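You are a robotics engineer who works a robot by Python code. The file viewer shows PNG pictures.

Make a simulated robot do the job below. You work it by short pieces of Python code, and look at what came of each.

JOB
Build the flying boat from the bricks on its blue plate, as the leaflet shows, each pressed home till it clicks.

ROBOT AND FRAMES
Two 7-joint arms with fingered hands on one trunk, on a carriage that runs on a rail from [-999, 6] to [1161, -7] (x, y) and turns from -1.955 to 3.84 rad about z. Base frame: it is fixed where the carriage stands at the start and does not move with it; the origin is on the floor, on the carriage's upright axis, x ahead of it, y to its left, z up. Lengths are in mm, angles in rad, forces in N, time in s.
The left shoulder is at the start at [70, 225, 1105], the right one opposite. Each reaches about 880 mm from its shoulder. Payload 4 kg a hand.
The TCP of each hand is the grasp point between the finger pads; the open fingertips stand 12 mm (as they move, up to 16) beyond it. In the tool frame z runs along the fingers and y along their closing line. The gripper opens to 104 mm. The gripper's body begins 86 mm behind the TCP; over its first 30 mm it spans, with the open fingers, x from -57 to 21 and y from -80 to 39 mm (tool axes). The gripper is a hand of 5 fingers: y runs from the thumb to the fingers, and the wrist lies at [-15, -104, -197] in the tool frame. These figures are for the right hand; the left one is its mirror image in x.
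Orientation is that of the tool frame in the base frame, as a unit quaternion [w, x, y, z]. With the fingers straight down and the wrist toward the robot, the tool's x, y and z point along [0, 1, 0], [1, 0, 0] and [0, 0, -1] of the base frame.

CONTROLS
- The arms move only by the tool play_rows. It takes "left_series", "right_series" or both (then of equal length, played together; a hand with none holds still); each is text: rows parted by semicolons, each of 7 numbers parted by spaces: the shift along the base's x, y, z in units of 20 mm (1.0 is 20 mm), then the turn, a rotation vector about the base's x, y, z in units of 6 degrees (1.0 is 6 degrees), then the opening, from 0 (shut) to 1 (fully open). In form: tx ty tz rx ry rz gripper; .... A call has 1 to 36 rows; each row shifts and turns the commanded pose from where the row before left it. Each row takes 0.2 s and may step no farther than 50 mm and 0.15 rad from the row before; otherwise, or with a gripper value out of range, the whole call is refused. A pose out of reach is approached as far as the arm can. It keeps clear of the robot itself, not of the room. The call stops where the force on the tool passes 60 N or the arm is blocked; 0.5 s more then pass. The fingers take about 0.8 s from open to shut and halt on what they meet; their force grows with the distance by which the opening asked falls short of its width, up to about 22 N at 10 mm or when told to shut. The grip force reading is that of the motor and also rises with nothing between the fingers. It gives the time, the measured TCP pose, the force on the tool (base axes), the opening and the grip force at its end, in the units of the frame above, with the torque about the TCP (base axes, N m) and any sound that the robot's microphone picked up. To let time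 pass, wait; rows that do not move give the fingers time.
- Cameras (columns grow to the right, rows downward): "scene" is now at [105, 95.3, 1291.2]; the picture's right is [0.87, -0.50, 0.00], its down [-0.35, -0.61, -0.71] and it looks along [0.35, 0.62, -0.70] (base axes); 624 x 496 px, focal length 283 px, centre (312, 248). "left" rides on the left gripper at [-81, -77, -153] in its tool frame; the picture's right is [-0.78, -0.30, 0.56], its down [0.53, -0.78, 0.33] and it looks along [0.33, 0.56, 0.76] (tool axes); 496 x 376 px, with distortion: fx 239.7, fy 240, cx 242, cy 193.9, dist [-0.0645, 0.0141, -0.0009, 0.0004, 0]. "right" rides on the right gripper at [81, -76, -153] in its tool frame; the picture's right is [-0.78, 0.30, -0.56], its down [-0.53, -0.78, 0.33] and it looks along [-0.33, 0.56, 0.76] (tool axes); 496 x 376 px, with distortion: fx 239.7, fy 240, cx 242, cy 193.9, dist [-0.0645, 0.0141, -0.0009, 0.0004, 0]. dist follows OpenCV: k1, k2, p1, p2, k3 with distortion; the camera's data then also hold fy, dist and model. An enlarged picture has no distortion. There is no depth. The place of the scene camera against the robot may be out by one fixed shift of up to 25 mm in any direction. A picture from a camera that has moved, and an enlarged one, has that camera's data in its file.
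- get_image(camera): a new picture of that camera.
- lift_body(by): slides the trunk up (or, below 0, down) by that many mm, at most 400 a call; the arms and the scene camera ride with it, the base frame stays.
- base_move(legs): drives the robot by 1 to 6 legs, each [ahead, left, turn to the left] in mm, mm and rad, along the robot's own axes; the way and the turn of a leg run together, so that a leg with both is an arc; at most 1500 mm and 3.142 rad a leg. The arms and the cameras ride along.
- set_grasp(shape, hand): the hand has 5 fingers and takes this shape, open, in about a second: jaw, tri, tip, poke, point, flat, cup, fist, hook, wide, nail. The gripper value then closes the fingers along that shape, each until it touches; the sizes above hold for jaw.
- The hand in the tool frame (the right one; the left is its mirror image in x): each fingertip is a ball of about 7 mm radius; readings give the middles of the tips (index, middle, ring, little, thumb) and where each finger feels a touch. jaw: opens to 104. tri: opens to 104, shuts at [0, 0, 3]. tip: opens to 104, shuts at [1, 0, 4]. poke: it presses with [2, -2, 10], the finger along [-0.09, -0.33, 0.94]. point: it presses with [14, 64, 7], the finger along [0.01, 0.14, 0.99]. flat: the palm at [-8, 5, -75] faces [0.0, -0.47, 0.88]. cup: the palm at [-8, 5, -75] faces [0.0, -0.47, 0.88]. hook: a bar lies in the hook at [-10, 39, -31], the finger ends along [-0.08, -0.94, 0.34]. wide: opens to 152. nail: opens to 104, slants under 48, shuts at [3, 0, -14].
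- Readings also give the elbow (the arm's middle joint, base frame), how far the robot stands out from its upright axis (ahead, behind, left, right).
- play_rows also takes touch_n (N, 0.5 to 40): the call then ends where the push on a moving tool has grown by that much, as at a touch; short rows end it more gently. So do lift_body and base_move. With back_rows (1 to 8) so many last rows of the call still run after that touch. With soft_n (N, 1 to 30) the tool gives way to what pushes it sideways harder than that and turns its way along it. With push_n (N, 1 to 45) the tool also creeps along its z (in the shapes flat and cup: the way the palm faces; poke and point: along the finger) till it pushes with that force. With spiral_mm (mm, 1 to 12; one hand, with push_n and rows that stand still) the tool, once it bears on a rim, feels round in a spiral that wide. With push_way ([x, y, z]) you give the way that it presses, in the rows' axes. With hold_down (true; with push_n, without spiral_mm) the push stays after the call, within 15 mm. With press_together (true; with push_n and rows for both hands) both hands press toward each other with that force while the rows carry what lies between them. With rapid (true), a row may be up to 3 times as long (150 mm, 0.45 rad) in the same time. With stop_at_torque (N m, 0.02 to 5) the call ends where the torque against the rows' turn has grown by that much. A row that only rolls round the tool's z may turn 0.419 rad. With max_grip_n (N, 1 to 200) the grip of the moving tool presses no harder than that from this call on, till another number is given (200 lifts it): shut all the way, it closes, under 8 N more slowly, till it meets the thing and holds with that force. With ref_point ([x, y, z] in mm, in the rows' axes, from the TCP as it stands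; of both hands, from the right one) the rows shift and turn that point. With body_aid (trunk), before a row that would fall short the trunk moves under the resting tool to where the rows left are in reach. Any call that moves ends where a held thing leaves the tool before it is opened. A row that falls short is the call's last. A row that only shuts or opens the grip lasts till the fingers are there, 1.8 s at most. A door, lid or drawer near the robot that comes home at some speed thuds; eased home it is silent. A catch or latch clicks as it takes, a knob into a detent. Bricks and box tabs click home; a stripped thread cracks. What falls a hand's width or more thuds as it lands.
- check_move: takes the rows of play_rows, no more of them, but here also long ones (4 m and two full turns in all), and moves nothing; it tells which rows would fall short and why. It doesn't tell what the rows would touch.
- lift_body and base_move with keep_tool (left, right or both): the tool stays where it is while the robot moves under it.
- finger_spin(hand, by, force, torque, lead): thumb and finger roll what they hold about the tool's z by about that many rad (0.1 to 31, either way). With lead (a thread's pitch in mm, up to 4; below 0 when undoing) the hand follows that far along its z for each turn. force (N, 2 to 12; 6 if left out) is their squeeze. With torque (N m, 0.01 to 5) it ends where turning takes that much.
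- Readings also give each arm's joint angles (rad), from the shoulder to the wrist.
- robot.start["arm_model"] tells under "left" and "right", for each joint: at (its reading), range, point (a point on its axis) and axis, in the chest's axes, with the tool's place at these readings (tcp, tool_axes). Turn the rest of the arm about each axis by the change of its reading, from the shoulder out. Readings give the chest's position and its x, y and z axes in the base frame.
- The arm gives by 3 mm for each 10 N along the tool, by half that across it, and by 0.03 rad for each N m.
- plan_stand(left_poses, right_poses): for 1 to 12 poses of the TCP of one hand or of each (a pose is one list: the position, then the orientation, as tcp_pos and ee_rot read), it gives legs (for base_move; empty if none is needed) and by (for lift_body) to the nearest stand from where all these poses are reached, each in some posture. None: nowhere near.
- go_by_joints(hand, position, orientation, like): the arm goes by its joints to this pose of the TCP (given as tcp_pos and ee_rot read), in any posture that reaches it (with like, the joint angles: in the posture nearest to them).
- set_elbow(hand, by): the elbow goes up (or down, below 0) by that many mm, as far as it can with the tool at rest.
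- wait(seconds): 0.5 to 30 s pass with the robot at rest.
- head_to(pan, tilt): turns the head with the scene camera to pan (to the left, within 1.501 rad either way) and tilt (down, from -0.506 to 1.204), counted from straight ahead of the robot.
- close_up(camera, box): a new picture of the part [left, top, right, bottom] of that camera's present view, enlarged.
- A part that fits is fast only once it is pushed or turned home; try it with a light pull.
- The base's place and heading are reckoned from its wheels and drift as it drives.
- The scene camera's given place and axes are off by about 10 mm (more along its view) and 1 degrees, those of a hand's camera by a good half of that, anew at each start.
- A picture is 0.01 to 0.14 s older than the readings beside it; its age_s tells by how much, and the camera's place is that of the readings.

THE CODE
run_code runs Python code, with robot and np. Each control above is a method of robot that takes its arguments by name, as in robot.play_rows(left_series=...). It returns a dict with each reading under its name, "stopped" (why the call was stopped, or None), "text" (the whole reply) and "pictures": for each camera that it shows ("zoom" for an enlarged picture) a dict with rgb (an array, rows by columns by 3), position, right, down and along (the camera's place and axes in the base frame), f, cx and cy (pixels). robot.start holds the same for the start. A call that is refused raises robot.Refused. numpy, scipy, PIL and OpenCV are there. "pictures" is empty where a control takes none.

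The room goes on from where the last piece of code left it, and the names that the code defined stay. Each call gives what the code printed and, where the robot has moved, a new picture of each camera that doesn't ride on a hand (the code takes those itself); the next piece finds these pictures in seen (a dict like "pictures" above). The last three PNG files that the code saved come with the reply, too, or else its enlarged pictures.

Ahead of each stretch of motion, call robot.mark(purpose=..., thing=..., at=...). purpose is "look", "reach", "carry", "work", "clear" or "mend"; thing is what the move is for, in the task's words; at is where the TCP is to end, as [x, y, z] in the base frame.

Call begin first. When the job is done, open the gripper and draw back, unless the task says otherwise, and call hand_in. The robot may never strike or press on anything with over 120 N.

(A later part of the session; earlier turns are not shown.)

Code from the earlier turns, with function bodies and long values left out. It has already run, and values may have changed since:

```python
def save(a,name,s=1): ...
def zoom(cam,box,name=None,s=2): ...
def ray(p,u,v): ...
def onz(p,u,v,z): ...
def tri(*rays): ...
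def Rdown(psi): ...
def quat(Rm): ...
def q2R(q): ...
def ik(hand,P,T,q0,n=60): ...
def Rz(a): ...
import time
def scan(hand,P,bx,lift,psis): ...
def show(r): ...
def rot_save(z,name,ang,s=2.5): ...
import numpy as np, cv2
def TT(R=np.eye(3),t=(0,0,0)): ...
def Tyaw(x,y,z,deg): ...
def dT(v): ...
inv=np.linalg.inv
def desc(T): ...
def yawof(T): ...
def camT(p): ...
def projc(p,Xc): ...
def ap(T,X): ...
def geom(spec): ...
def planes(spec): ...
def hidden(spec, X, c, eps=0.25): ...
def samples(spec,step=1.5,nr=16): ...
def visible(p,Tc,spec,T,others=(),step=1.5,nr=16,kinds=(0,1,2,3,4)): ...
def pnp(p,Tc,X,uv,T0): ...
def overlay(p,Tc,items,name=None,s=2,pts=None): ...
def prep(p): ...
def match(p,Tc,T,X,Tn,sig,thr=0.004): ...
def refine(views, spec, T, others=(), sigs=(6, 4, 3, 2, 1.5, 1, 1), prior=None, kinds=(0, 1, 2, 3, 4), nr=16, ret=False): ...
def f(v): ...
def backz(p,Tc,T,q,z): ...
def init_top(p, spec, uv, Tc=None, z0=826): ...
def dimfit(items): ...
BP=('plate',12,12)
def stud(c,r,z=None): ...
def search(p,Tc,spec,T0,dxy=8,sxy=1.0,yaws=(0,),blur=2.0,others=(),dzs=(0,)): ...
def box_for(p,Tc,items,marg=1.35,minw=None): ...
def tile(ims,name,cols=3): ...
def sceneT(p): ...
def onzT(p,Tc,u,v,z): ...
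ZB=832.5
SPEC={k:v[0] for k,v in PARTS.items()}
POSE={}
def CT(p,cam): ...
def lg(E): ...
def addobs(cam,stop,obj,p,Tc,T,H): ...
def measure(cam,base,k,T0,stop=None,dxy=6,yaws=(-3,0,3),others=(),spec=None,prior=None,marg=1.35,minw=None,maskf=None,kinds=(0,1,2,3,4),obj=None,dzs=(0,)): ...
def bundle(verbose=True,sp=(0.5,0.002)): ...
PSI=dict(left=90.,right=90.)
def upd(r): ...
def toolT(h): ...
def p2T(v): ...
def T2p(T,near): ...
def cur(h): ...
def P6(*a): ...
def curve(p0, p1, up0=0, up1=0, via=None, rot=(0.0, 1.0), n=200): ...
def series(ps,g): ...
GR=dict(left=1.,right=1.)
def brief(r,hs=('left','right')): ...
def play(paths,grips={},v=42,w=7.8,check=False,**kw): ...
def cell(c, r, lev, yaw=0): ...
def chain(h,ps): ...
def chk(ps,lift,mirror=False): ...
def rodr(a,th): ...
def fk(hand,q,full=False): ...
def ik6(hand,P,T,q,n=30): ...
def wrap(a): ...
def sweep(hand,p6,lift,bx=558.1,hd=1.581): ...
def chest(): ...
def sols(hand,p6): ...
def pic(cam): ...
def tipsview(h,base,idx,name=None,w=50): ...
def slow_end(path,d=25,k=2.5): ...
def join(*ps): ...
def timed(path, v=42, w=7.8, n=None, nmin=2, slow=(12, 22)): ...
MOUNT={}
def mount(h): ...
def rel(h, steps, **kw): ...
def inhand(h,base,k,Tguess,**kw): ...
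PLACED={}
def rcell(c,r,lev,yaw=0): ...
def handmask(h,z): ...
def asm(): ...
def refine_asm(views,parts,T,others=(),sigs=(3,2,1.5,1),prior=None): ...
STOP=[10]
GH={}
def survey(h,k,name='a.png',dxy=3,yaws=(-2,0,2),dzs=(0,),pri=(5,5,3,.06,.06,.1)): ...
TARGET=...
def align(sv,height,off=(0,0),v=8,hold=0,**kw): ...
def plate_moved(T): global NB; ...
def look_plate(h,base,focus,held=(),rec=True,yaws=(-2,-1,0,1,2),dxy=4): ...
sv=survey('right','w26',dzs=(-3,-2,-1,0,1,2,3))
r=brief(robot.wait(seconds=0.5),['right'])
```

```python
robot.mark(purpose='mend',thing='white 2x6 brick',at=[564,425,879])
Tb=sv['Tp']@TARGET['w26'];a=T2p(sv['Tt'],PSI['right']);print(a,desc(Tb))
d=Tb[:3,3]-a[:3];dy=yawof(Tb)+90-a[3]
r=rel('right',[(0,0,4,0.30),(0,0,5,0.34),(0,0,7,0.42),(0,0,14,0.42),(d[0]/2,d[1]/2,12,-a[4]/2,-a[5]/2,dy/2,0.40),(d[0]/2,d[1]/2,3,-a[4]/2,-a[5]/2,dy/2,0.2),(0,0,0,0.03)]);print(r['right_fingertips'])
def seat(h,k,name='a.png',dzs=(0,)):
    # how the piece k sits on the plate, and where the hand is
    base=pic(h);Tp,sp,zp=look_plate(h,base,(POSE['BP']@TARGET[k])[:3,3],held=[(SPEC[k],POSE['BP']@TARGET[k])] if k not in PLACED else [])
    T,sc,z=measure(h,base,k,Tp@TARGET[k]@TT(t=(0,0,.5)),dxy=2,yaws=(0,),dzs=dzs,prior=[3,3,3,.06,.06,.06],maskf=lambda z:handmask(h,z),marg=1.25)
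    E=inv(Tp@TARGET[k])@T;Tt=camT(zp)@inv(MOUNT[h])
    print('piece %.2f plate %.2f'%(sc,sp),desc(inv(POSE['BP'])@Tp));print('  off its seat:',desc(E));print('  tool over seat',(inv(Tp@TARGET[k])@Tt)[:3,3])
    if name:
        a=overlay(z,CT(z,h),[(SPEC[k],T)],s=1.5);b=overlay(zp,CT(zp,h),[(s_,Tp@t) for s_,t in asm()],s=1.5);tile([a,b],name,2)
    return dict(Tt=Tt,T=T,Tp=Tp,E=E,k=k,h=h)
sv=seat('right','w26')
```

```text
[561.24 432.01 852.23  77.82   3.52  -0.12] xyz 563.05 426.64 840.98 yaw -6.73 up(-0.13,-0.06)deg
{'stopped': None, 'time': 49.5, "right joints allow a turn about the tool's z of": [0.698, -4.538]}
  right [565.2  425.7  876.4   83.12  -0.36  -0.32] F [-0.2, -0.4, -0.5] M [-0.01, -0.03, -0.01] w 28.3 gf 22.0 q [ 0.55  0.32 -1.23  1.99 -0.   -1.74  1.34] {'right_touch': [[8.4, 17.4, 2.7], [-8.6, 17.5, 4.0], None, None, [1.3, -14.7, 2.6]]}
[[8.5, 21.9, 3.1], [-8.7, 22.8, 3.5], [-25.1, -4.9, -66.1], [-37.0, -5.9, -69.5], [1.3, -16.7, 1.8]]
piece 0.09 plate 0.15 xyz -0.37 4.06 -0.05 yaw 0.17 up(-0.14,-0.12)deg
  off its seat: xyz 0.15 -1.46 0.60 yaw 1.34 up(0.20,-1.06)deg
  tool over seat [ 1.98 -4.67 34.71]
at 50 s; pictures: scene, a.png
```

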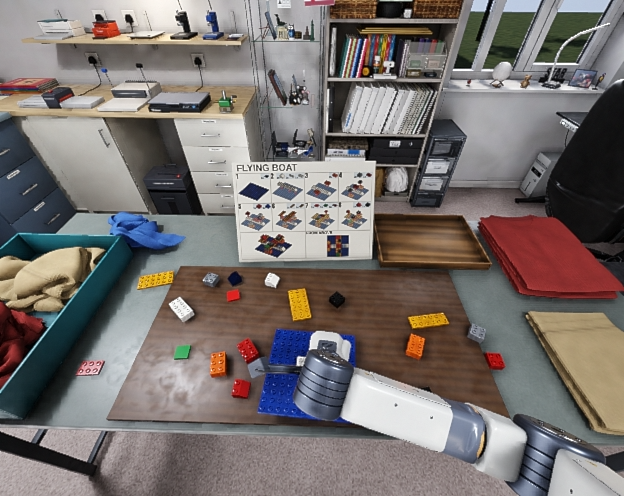

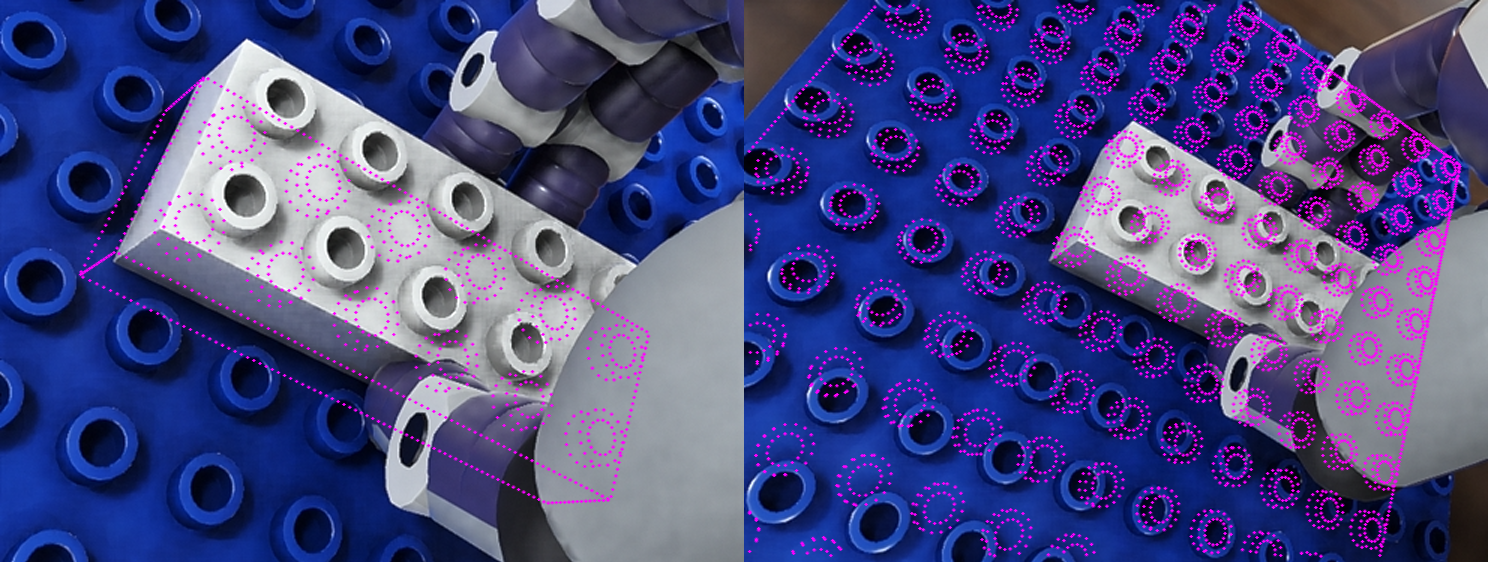

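```python
base=pic('right');Tt=camT(base)@inv(MOUNT['right']);save(base['rgb'],'r.png',2)
T0=Tt@TT(t=(0,2.5,19))@TT(GH['right'][:3,:3])
T,sc,z=measure('right',base,'w26',T0,dxy=6,yaws=(-4,-2,0,2,4),dzs=(-8,-6,-4,-2,0,2,4),prior=[9,9,9,.2,.2,.2],maskf=lambda z:handmask('right',z),marg=1.25)
print(desc(T),sc);print(inv(Tt)@T)
zp=zoom('right',[80,110,310,285]);zp['mask']=handmask('right',zp);Tc=CT(zp,'right')
Tp,s=search(zp,Tc,BP,T@inv(TARGET['w26']),dxy=2,blur=1.5,dzs=(-2,-1,0));Tp,sp,H=refine_asm([(zp,Tc)],asm(),Tp,others=[(SPEC['w26'],T)],sigs=(4,3,2,1.5,1));print(desc(Tp),sp);print(desc(inv(Tp@TARGET['w26'])@T))
tile([overlay(z,CT(z,'right'),[(SPEC['w26'],T)],s=1.5),overlay(zp,Tc,[(BP,Tp),(SPEC['w26'],T)],s=1.5)],'a.png',2)
zs=zoom('scene',[220,310,380,430],'b.png')
```

```text
xyz 563.69 426.64 862.35 yaw -4.07 up(0.24,1.51)deg 0.428472989144688
[[-1.    0.05 -0.01  2.4 ]
 [ 0.05  1.    0.02  1.1 ]
 [ 0.01  0.02 -1.   12.51]
 [ 0.    0.    0.    1.  ]]
xyz 547.82 427.19 856.27 yaw -4.07 up(-0.76,4.23)deg 0.37936678437218446
xyz -0.02 0.15 -0.58 yaw 0.02 up(1.18,-2.64)deg
at 50 s; pictures: r.png, a.png, b.png
```

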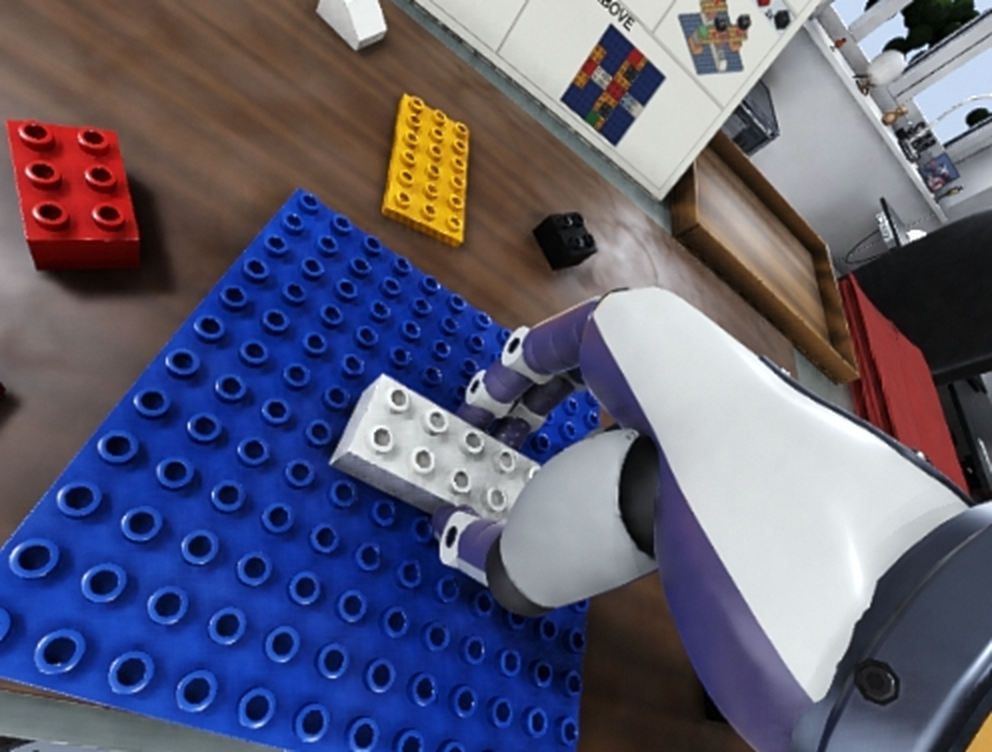

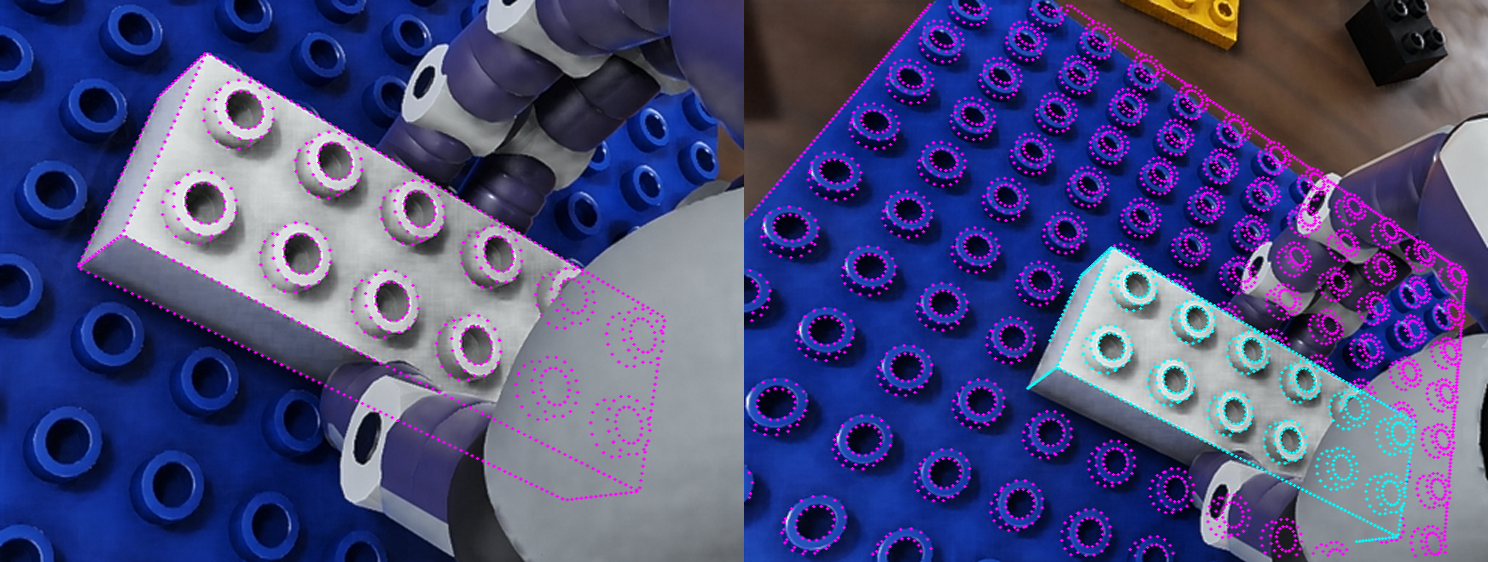

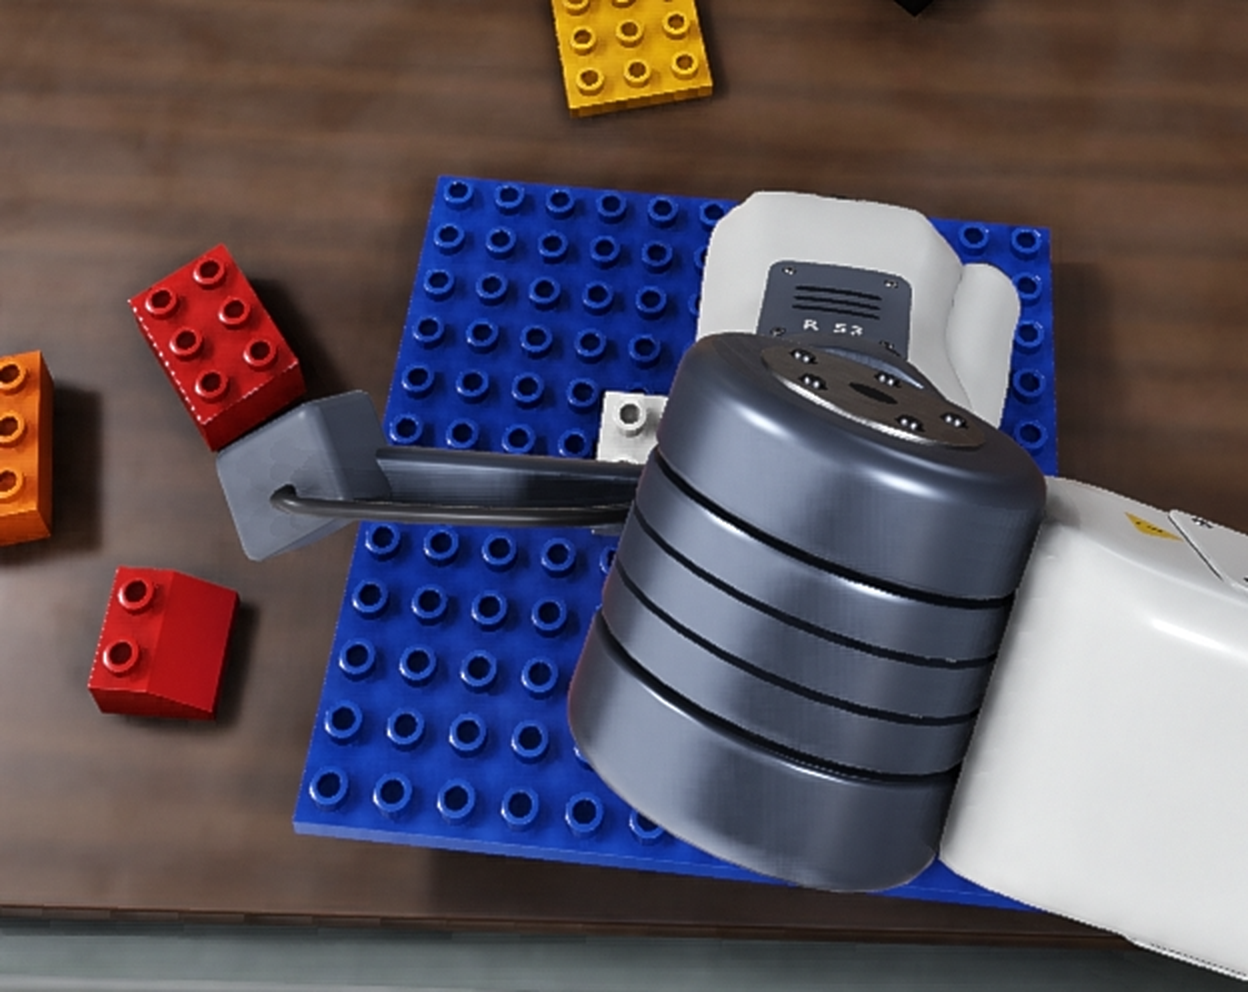

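```python
robot.mark(purpose='mend',thing='blue plate',at=[565,426,853])
r=rel('right',[(0,0,-7,1.0,0,0,0.03),(0,0,-7,1.0,0,0,0.03),(0,0,-4,0.03),(0,0,-3,0.03),(0,0,-2,0.03),(0,0,-2,0.03),(0,0,-2,0.03)],touch_n=4)
base=pic('right');Tt=camT(base)@inv(MOUNT['right'])
def refind_plate(h,T0,held=(),dxy=3,yaws=(-2,-1,0,1,2),box=None):
    zp=zoom(h,box or ([80,110,310,285] if h=='right' else [174,110,404,285]));zp['mask']=handmask(h,zp);Tc=CT(zp,h)
    Tp,s=search(zp,Tc,BP,T0,dxy=dxy,blur=1.5,yaws=yaws);Tp,sp,H=refine_asm([(zp,Tc)],asm(),Tp,others=held,sigs=(4,3,2,1.5,1,1));print('plate',desc(Tp),sp);return Tp,zp
Tp,zp=refind_plate('right',Tyaw(548,427.5,834.3,-4.07));overlay(zp,CT(zp,'right'),[(BP,Tp)],'a.png')
```

```text
{'stopped': "stopped in row 7 (right hand): the force on the tool changed by as much as was asked; the commanded pose now lies on the row's line, as far along as the tool got", 'time': 51.7, "right joints allow a turn about the tool's z of": [0.698, -4.538], 'stopped in row 7 (right hand)': "the force on the tool changed by as much as was asked; the commanded pose now lies on the row's line, as far along as the tool got"}
  right [565.6  427.4  853.7   83.12   2.03  -0.58] F [-0.3, -0.8, -0.2] M [0.11, -0.06, -0.02] w 27.8 gf 21.6 q [ 0.53  0.34 -1.27  1.95 -0.07 -1.67  1.39] {'right_touch': [[7.6, 17.3, 3.4], [-8.8, 18.3, 3.4], None, None, [1.3, -14.9, 3.4]]}
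plate xyz 548.19 428.45 834.18 yaw -4.26 up(-0.15,-0.10)deg 0.6280797348432788
at 52 s; pictures: scene, a.png
```

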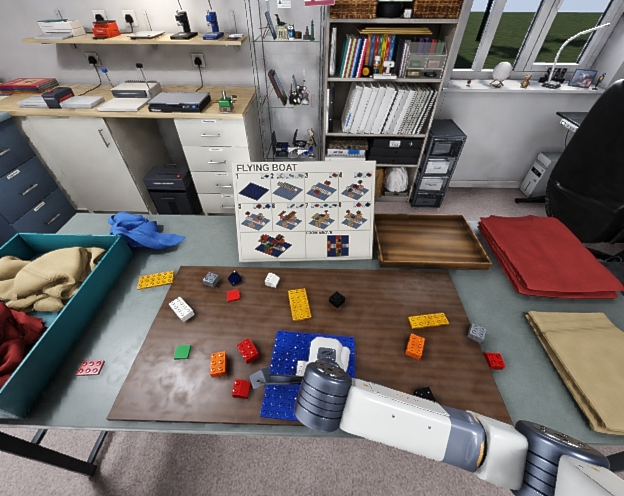

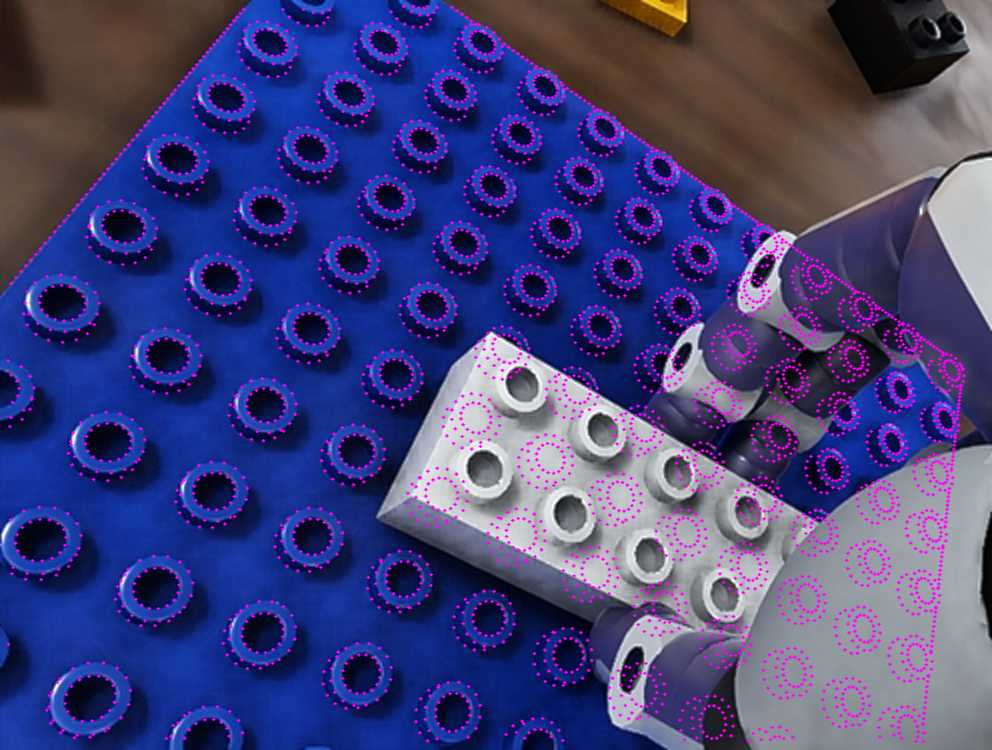

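```python
plate_moved(Tyaw(Tp[0,3],Tp[1,3],ZB,yawof(Tp)))
r=rel('right',[(0,0,0,0.42)]);print(r['right_fingertips'])
sv=seat('right','w26')
```

```text
{'stopped': None, 'time': 53.1, "right joints allow a turn about the tool's z of": [0.698, -4.538]}
  right [565.7  427.2  853.6   83.12   1.45  -0.66] F [0.2, 0.5, 0.9] M [0.03, 0.0, 0.01] w 42.9 gf 0.1 q [ 0.53  0.33 -1.27  1.95 -0.06 -1.67  1.38] {'right_mean force': [-0.13, 0.27, 1.25], 'right_touch': [[11.5, 29.2, 11.3], None, None, None, None]}
[[9.2, 28.3, 3.8], [-9.2, 27.5, 3.3], [-25.1, -6.6, -56.8], [-35.7, -9.1, -62.9], [-0.2, -25.5, 1.9]]
piece 0.49 plate 0.65 xyz 0.05 0.68 -0.34 yaw 0.08 up(-0.18,0.02)deg
  off its seat: xyz 0.03 0.22 1.15 yaw 0.03 up(0.10,-4.15)deg
  tool over seat [ 2.42 -0.9  13.6 ]
at 53 s; pictures: scene, a.png
```

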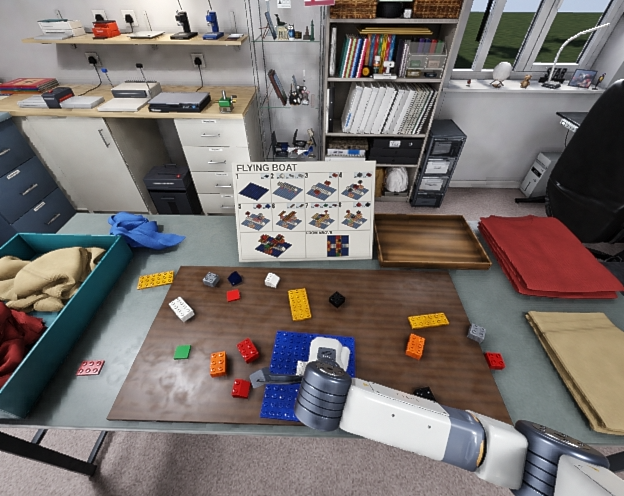

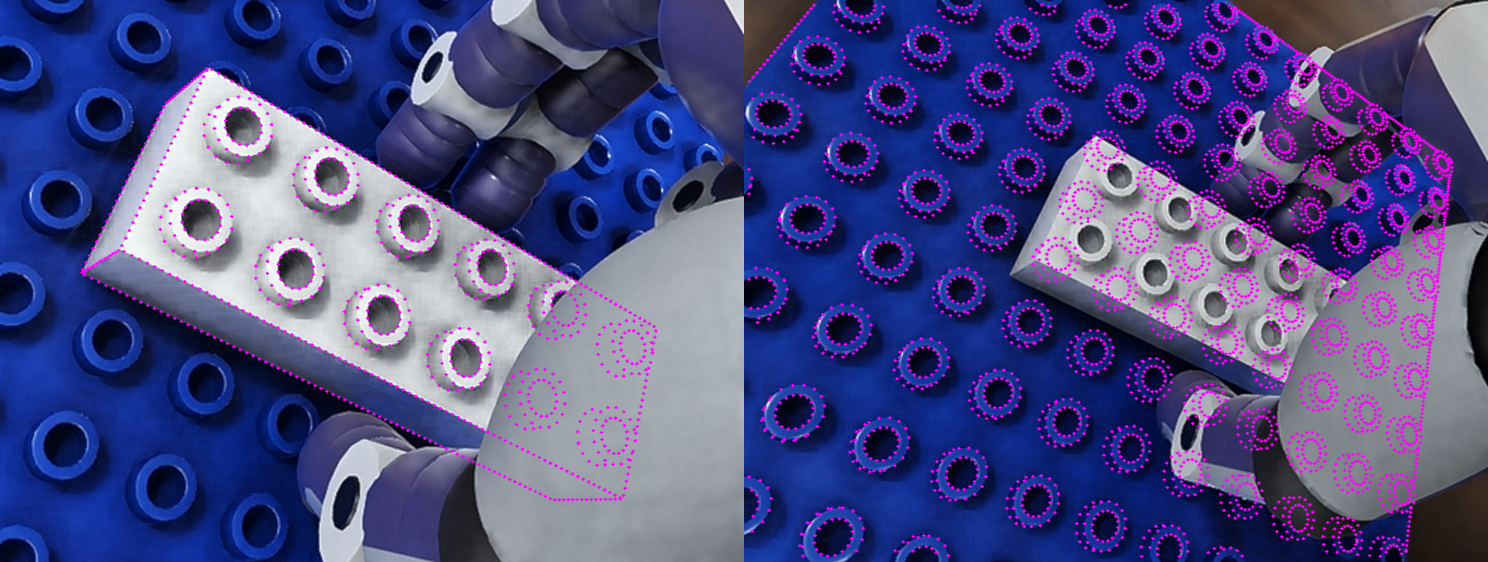

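```python
def over(sv,height=40,off=(0,0),g=0.04,psi=None,gopen=None):
    h,k=sv['h'],sv['k'];a=T2p(sv['Tt'],PSI[h]);Tb=sv['Tp']@TARGET[k];c=ap(Tb,[(off[0],off[1],0)])[0]
    ps=yawof(Tb) if psi is None else psi;ps=a[3]+(ps-a[3]+45)%90-45
    b=P6(c[0],c[1],c[2]+height,ps);d=b-a
    P=[a,a+d*[0,0,.35,0,0,0],a+d*[.2,.2,.85,.2,.2,.2],a+d*[.8,.8,1.05,.8,.8,.8],b,b]
    g0=GR[h] if gopen is None else gopen;GR[h]=g
    return brief(robot.play_rows(**{h+'_series':series(P,[g0,g0,g0,(g0+g)/2,g])}),[h])
r=over(sv,40,(0,1));print(r['right_fingertips'])
sv=seat('right','w26')
```

```text
{'stopped': None, 'time': 55.5, "right joints allow a turn about the tool's z of": [0.698, -4.538]}
  right [560.5  429.1  879.5   85.64   0.     0.11] F [0.3, 0.2, 0.6] M [-0.01, 0.04, 0.01] w 4.2 gf 0.1 q [ 0.56  0.33 -1.23  2.    0.01 -1.7   1.32] {}
[[8.6, 8.0, 3.2], [-9.6, 6.9, 3.7], [-24.5, -6.9, -56.7], [-36.6, -8.4, -62.9], [0.3, -7.3, 1.3]]
piece 0.41 plate 0.72 xyz 0.49 -0.13 -0.12 yaw 0.13 up(-0.09,0.03)deg
  off its seat: xyz 0.04 0.30 1.06 yaw 0.02 up(0.09,-4.12)deg
  tool over seat [-1.05  1.39 39.4 ]
at 55 s; pictures: scene, a.png
```

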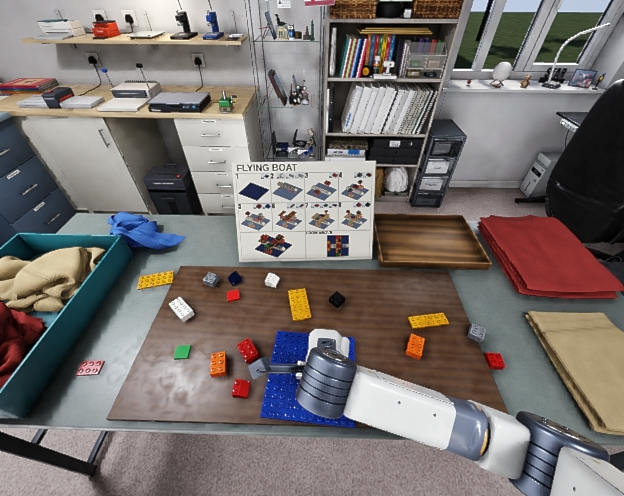

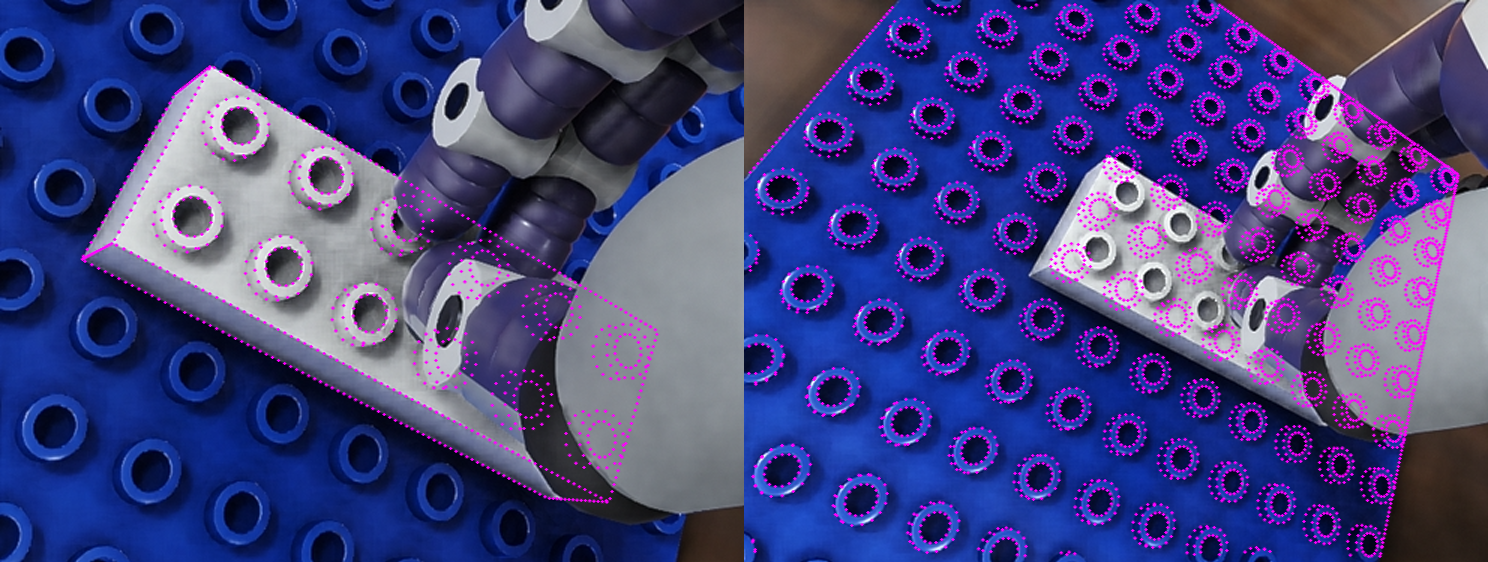

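```python
robot.mark(purpose='work',thing='white 2x6 brick',at=[562,428,873])
r=rel('right',[(0.5,0,0,0.04),(0.5,0,0,0.04)]+[(0,0,0,0.04)]*5,push_n=35,push_way=[0,0,-1]);print(r['right_fingertips'])
sv=seat('right','w26')
```

```text
{'stopped': None, 'time': 57.4, "right joints allow a turn about the tool's z of": [0.698, -4.538]}
  right [562.9  428.8  874.    85.76   0.5    1.13] F [2.2, -5.0, 32.5] M [-0.23, 0.13, -0.03] w 5.8 gf 5.5 q [ 0.55  0.34 -1.22  1.98  0.   -1.66  1.32] {'right_mean force': [2.14, -2.41, 30.79], 'right_touch': [[7.8, 10.3, 10.1], [-13.7, 3.4, 9.7], None, None, [3.4, -11.5, 10.9]]}
[[8.4, 9.5, 4.5], [-9.1, 6.4, 1.8], [-25.8, -6.6, -60.0], [-36.7, -7.8, -65.6], [-1.0, -8.9, 1.6]]
piece 0.38 plate 0.71 xyz -0.11 -0.88 -0.50 yaw 0.05 up(-0.14,0.11)deg
  off its seat: xyz 0.06 0.23 0.98 yaw -0.01 up(-0.00,-4.20)deg
  tool over seat [-1.62  1.31 33.77]
at 57 s; pictures: scene, a.png
```

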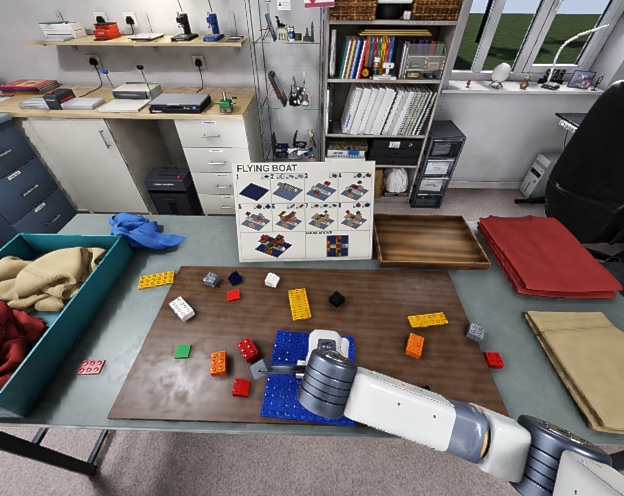

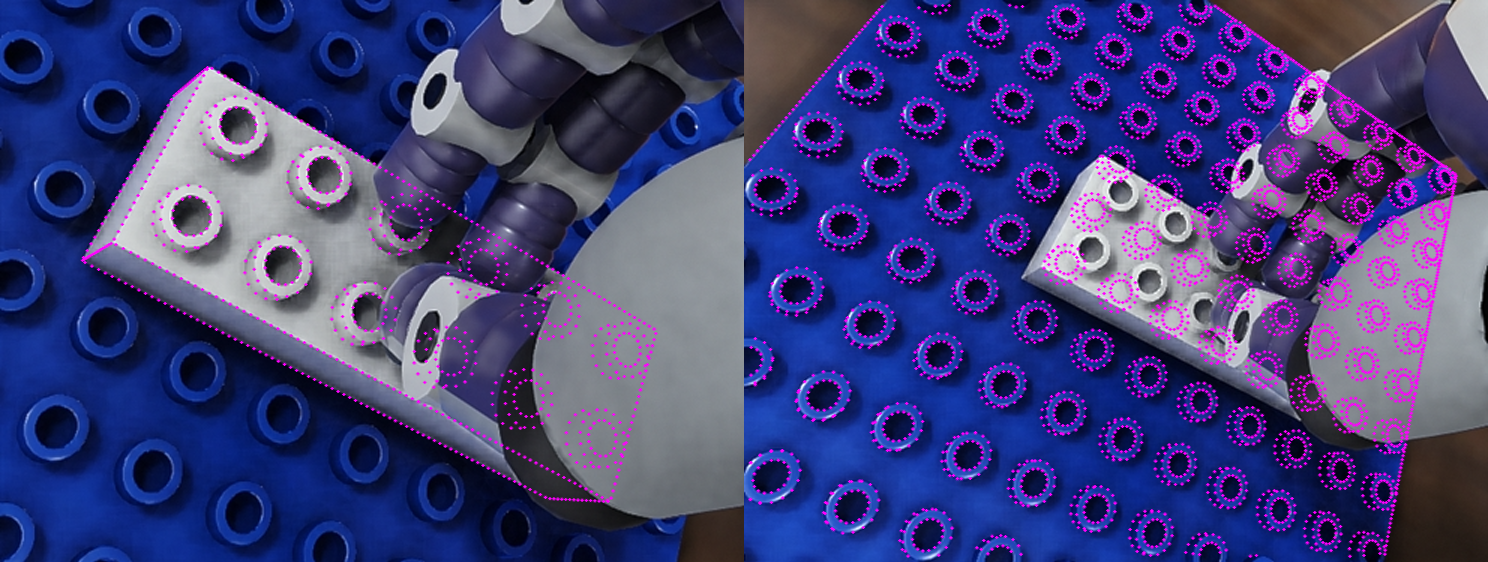

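```python
robot.mark(purpose='work',thing='white 2x6 brick',at=[565,435,872])
r=rel('right',[(0,0,9,0.04),(0.5,1,8,0.04),(1.5,5.5,1,0.04)])
r=rel('right',[(0,0,0,0.04)]*7,push_n=40,push_way=[0,0,-1]);print(r['right_fingertips'])
sv=seat('right','w26')
```

```text
{'stopped': 'stopped in row 3 (right hand): the held thing left the tool; the commanded pose is now the measured one', 'time': 58.4, "right joints allow a turn about the tool's z of": [0.524, -4.538], 'stopped in row 3 (right hand)': 'the held thing left the tool; the commanded pose is now the measured one'}
  right [562.   432.3  872.8   85.64   0.26   0.91] F [-0.4, 0.6, 0.7] M [-0.04, -0.03, 0.0] w 5.4 gf 7.0 q [ 0.54  0.34 -1.22  1.98  0.   -1.67  1.31] {'right_touch': [None, [-11.4, 2.5, 6.3], None, None, None]}
{'stopped': None, 'time': 60.4, "right joints allow a turn about the tool's z of": [0.698, -4.538], 'heard': 'click'}
  right [560.1  435.7  868.5   85.53   1.3    0.87] F [5.4, 2.1, 41.5] M [-0.13, -0.32, -0.03] w 4.7 gf 0.0 q [ 0.54  0.33 -1.22  1.96 -0.02 -1.64  1.31] {'right_mean force': [3.84, 1.71, 29.21], 'right_touch': [None, [-12.9, -1.0, 7.3], None, None, [1.6, -10.3, 8.4]]}
[[9.1, 8.2, 4.4], [-8.7, 4.1, 0.4], [-25.0, -6.2, -54.2], [-35.8, -8.9, -61.9], [-0.2, -6.4, 2.1]]
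piece 0.38 plate 0.71 xyz 1.18 -2.33 -0.16 yaw -0.01 up(-0.08,0.05)deg
  off its seat: xyz 0.08 0.12 -0.22 yaw 0.01 up(0.04,0.03)deg
  tool over seat [-4.03 10.   29.63]
at 60 s; pictures: scene, a.png
```

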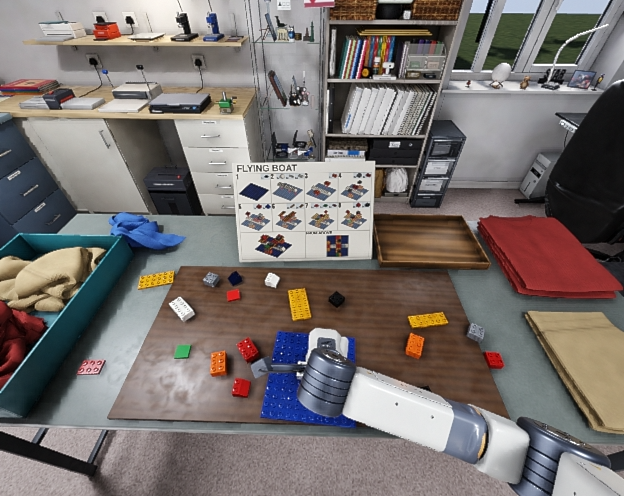

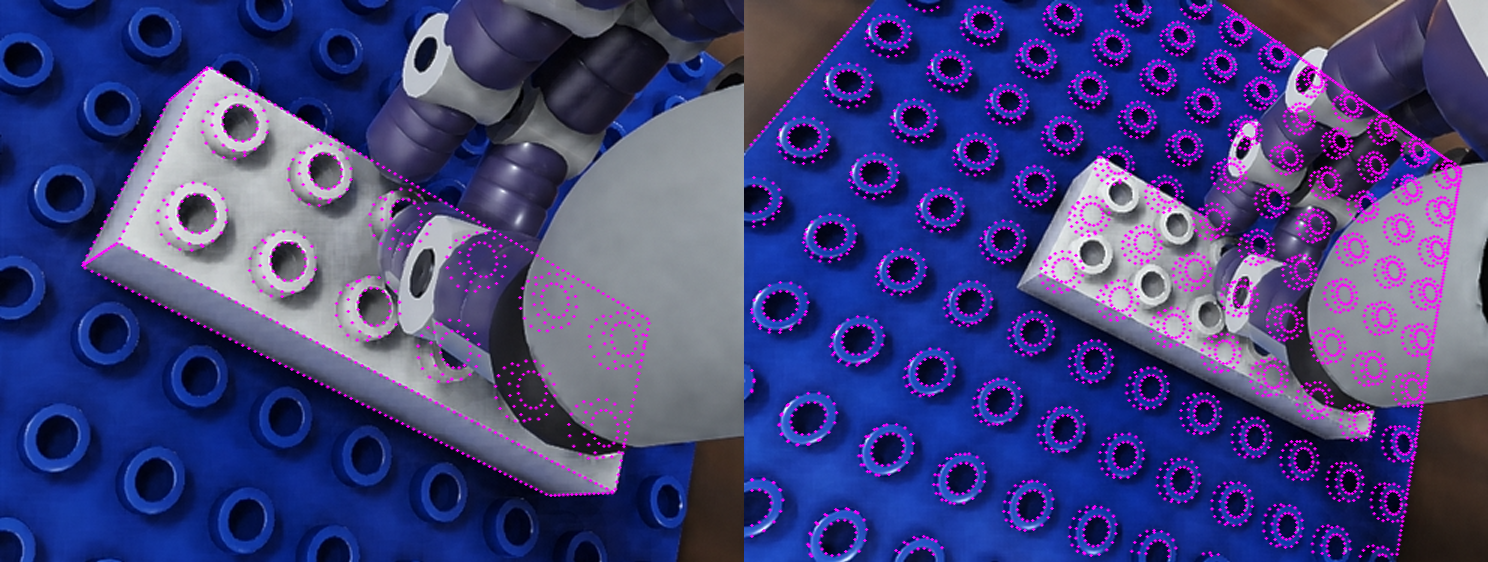

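```python
PLACED['w26']=TARGET['w26']
robot.mark(purpose='reach',thing='white 2x4 brick',at=[198,584,915])
a=cur('right');a[2]-=20      # the commanded pose lies about 20 mm deeper while it presses
T=POSE['orR'];pr=curve(a,P6(T[0,3],T[1,3],915,yawof(T)+90),up0=130,up1=30,rot=(0.3,1.0))
T=POSE['w24'];pl=curve(cur('left'),P6(T[0,3],T[1,3],915,yawof(T)+90),up1=120,rot=(0.1,0.9))
print(play({'right':pr,'left':pl},check=True)['text'][:300])
r=play({'right':pr,'left':pl},{'right':(0.52,0,0.6)})
r=brief(robot.set_grasp(shape='tri',hand='left'),['left']);print(r['left_fingertips'])
Lb=pic('left');Rb=pic('right');ims=[]
for k in['w24','gyL','rt','bsl','y36L']:
    T,sc,z=measure('left',Lb,k,POSE[k],stop=1,dxy=5);print('L',k,desc(T),round(sc,2),T[:3,3]-POSE[k][:3,3]);ims.append(overlay(z,CT(z,'left'),[(SPEC[k],T)],s=1))
for k in['orR']:
    T,sc,z=measure('right',Rb,k,POSE[k],stop=4,dxy=5);print('R',k,desc(T),round(sc,2),T[:3,3]-POSE[k][:3,3]);ims.append(overlay(z,CT(z,'right'),[(SPEC[k],T)],s=1))
tile(ims,'a.png');save(Rb['rgb'],'r.png',2)
```

```text
every row is in reach
left fingertips at the last pose, as now bent (base frame): [[244.0, 628.0, 910.0], [232.0, 640.0, 909.0], [220.0, 652.0, 913.0], [206.0, 660.0, 932.0], [162.0, 545.0, 912.0]]
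right fingertips at the last pose, as now bent (base frame): [[782.0, 486.0, 911.0], [794.0, 500.0, 91
{'stopped': None, 'time': 63.8, "left joints allow a turn about the tool's z of": [1.571, -3.665], "right joints allow a turn about the tool's z of": [2.094, -2.793]}
  right [793.2  491.2  913.8  156.43  -0.42  -0.82] F [-0.1, -0.4, 0.6] M [-0.01, 0.0, -0.02] w 52.2 gf 0.1 q [ 0.72  1.06 -0.99  1.79  1.53 -0.93 -0.66] {}
  left [201.4  589.5  913.3   48.89  -0.13   0.3 ] F [-0.2, -0.6, -0.1] M [-0.06, -0.01, -0.02] w 103.7 gf 0.1 q [ 0.65  0.92 -0.66  1.4   1.39 -1.02 -0.59] {}
{'stopped': None, 'time': 64.7}
  left [201.6  589.4  913.5   48.89  -0.09   0.4 ] F [0.5, 0.3, 0.3] M [-0.01, -0.01, 0.01] w 102.0 gf 0.1 q [ 0.65  0.92 -0.66  1.4   1.39 -1.02 -0.59] {}
[[-9.0, 57.8, 3.0], [8.4, 59.0, 4.4], [25.1, -8.6, -50.3], [36.2, -9.1, -56.5], [0.3, -60.1, 1.8]]
L w24 xyz 199.29 585.10 834.74 yaw -41.18 up(-0.08,0.06)deg 0.72 [-1.4   0.17  0.94]
L gyL xyz 249.48 686.62 835.05 yaw -18.28 up(-0.25,-0.60)deg 0.33 [-1.69 -0.04  1.28]
L rt xyz 323.79 637.42 833.42 yaw 18.10 up(-0.24,-0.37)deg 0.71 [-1.21  1.16 -0.36]
L bsl xyz 316.23 694.40 832.44 yaw -140.27 up(0.56,0.63)deg 0.51 [-0.98  2.03 -1.34]
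L y36L xyz 77.44 696.91 821.88 yaw 15.80 up(0.14,-0.20)deg 0.43 [-1.92  0.6   0.3 ]
R orR xyz 793.85 496.36 833.45 yaw 66.15 up(-0.11,-0.34)deg 0.74 [ 1.04  1.57 -0.33]
at 65 s; pictures: scene, a.png, r.png
```

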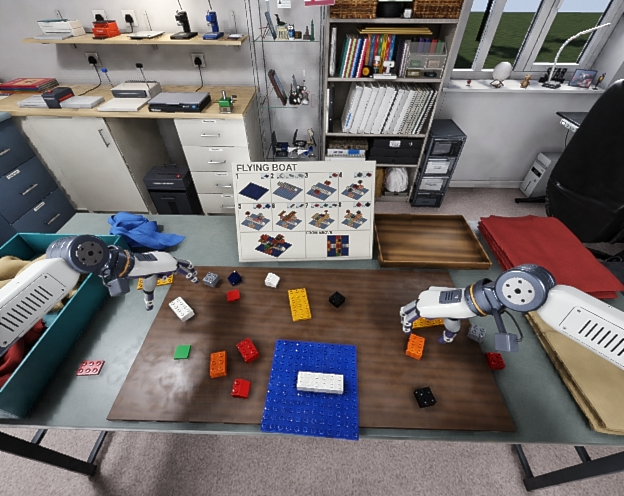

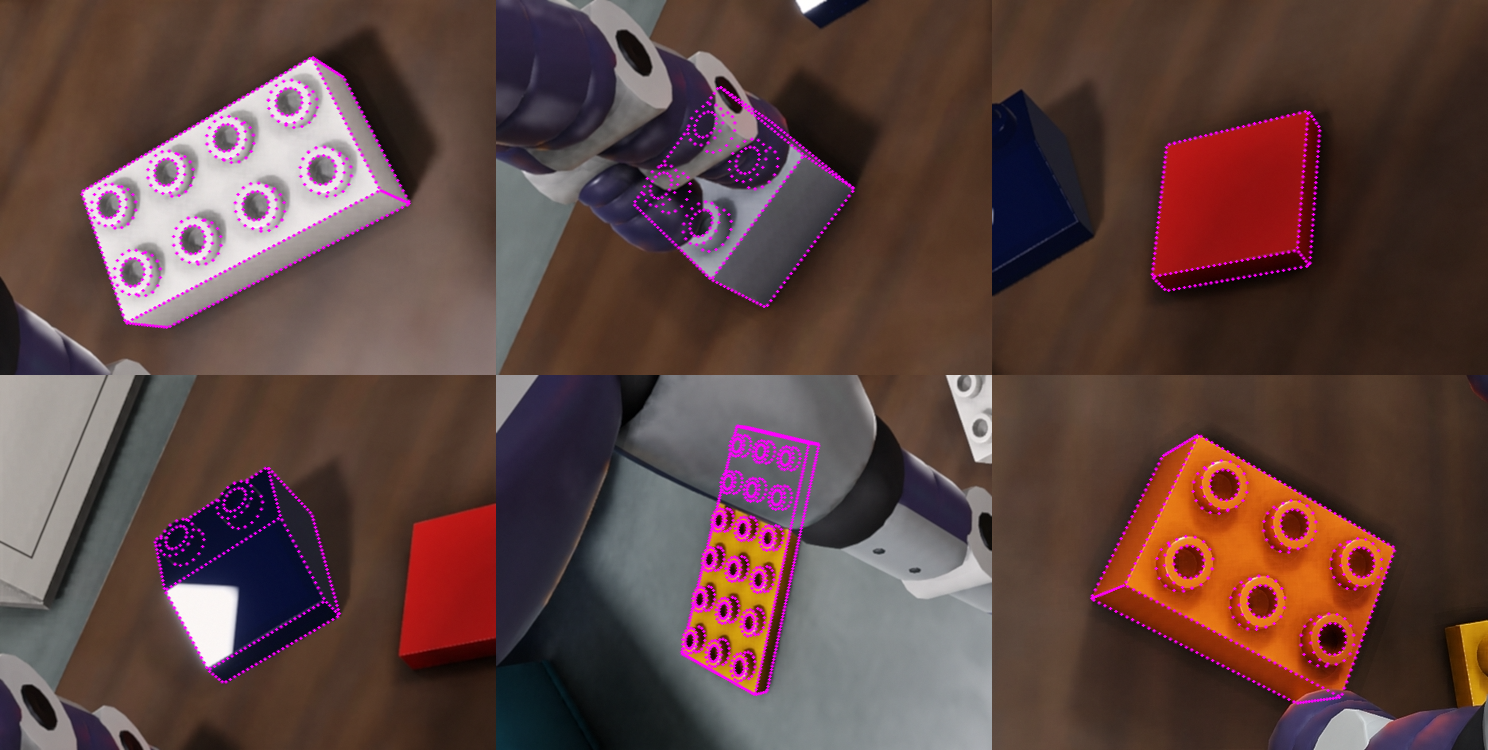

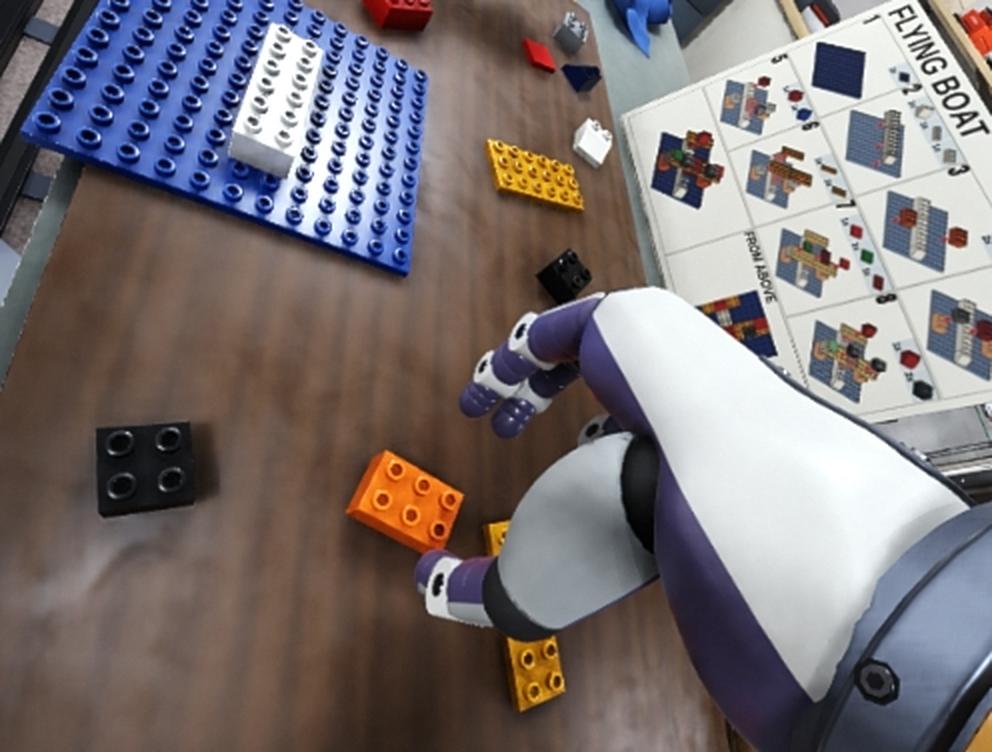

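```python
def scene_plate(T0=None,dxy=6,yaws=(-2,-1,0,1,2),name=None,rec=True):
    S=pic('scene');T0=POSE['BP'] if T0 is None else T0
    z=zoom('scene',box_for(S,CT(S,'scene'),[(BP,T0)],1.15));Tc=CT(z,'scene')
    T,s=search(z,Tc,BP,T0,dxy=dxy,yaws=yaws,blur=1.5,others=[(s_,T0@t) for s_,t in asm()[1:]]);T,sc,H=refine_asm([(z,Tc)],asm(),T,prior=(T,[5,5,3,.01,.01,.02]))
    print('scene: plate',desc(T),round(sc,2));d=lg(inv(POSE['BP'])@T)
    if sc>0.4 and (np.linalg.norm(d[:2])>2 or abs(d[5])>0.006): print('  moved');plate_moved(Tyaw(T[0,3],T[1,3],ZB,yawof(T)))
    if rec and sc>0.4: STOP[0]+=1;addobs('scene',STOP[0],'BP',z,Tc,T,H)
    if name:overlay(z,Tc,[(s_,T@t) for s_,t in asm()],name)
    return T,z
S=pic('scene');c=onzT(S,CT(S,'scene'),320,379,ZB+25.5);print(c)
T,z=scene_plate(Tyaw(c[0]-16,c[1]+1,ZB,-4),dxy=6,yaws=np.arange(-4,5),name='a.png')
for u,v in((112,419),(250,424),(370,427),(512,430)):print(onzT(S,CT(S,'scene'),u,v,ZB))
T2,sc,z=measure('right',Rb,'w26',POSE['BP']@TARGET['w26'],dxy=4);print(desc(inv(POSE['BP']@TARGET['w26'])@T2),sc)
T2,sc,z=measure('right',Rb,'blkA',POSE['blkA'],dxy=4,stop=4);T2,sc,z=measure('right',Rb,'y36M',POSE['y36M'],dxy=4,stop=4)
t0=time.time();bundle(1,sp=(1.0,.003));print(time.time()-t0,desc(POSE['BP']))
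```

```text
[565.79 408.04 859.28]
scene: plate xyz 550.58 404.61 834.80 yaw -3.43 up(-0.03,0.14)deg 0.71
  moved
[146.74 329.87 833.78]
[426.62 327.25 833.78]
[665.78 327.35 833.78]
[945.77 328.4  833.78]
xyz 0.51 1.65 -1.07 yaw 0.05 up(0.07,0.09)deg 0.7481515745927946
left [0.65 3.38 1.37] [ 0.13 -0.07  0.05] +- [1.68 1.33 2.05] [0.14 0.14 0.14]
right [ 7.75 -0.62  2.96] [ 0.22 -0.47  0.47] +- [1.47 1.07 1.9 ] [0.09 0.07 0.1 ]
scene [ -4.66 -12.94   2.13] [-0.97 -0.43 -0.61] +- [1.24 2.02 1.89] [0.11 0.14 0.14]
zb 833.94+-2.42 zt 821.73
big res []
7.473822832107544 xyz 550.26 406.44 833.95 yaw -3.42 up(-0.00,0.01)deg
at 65 s; pictures: a.png
```

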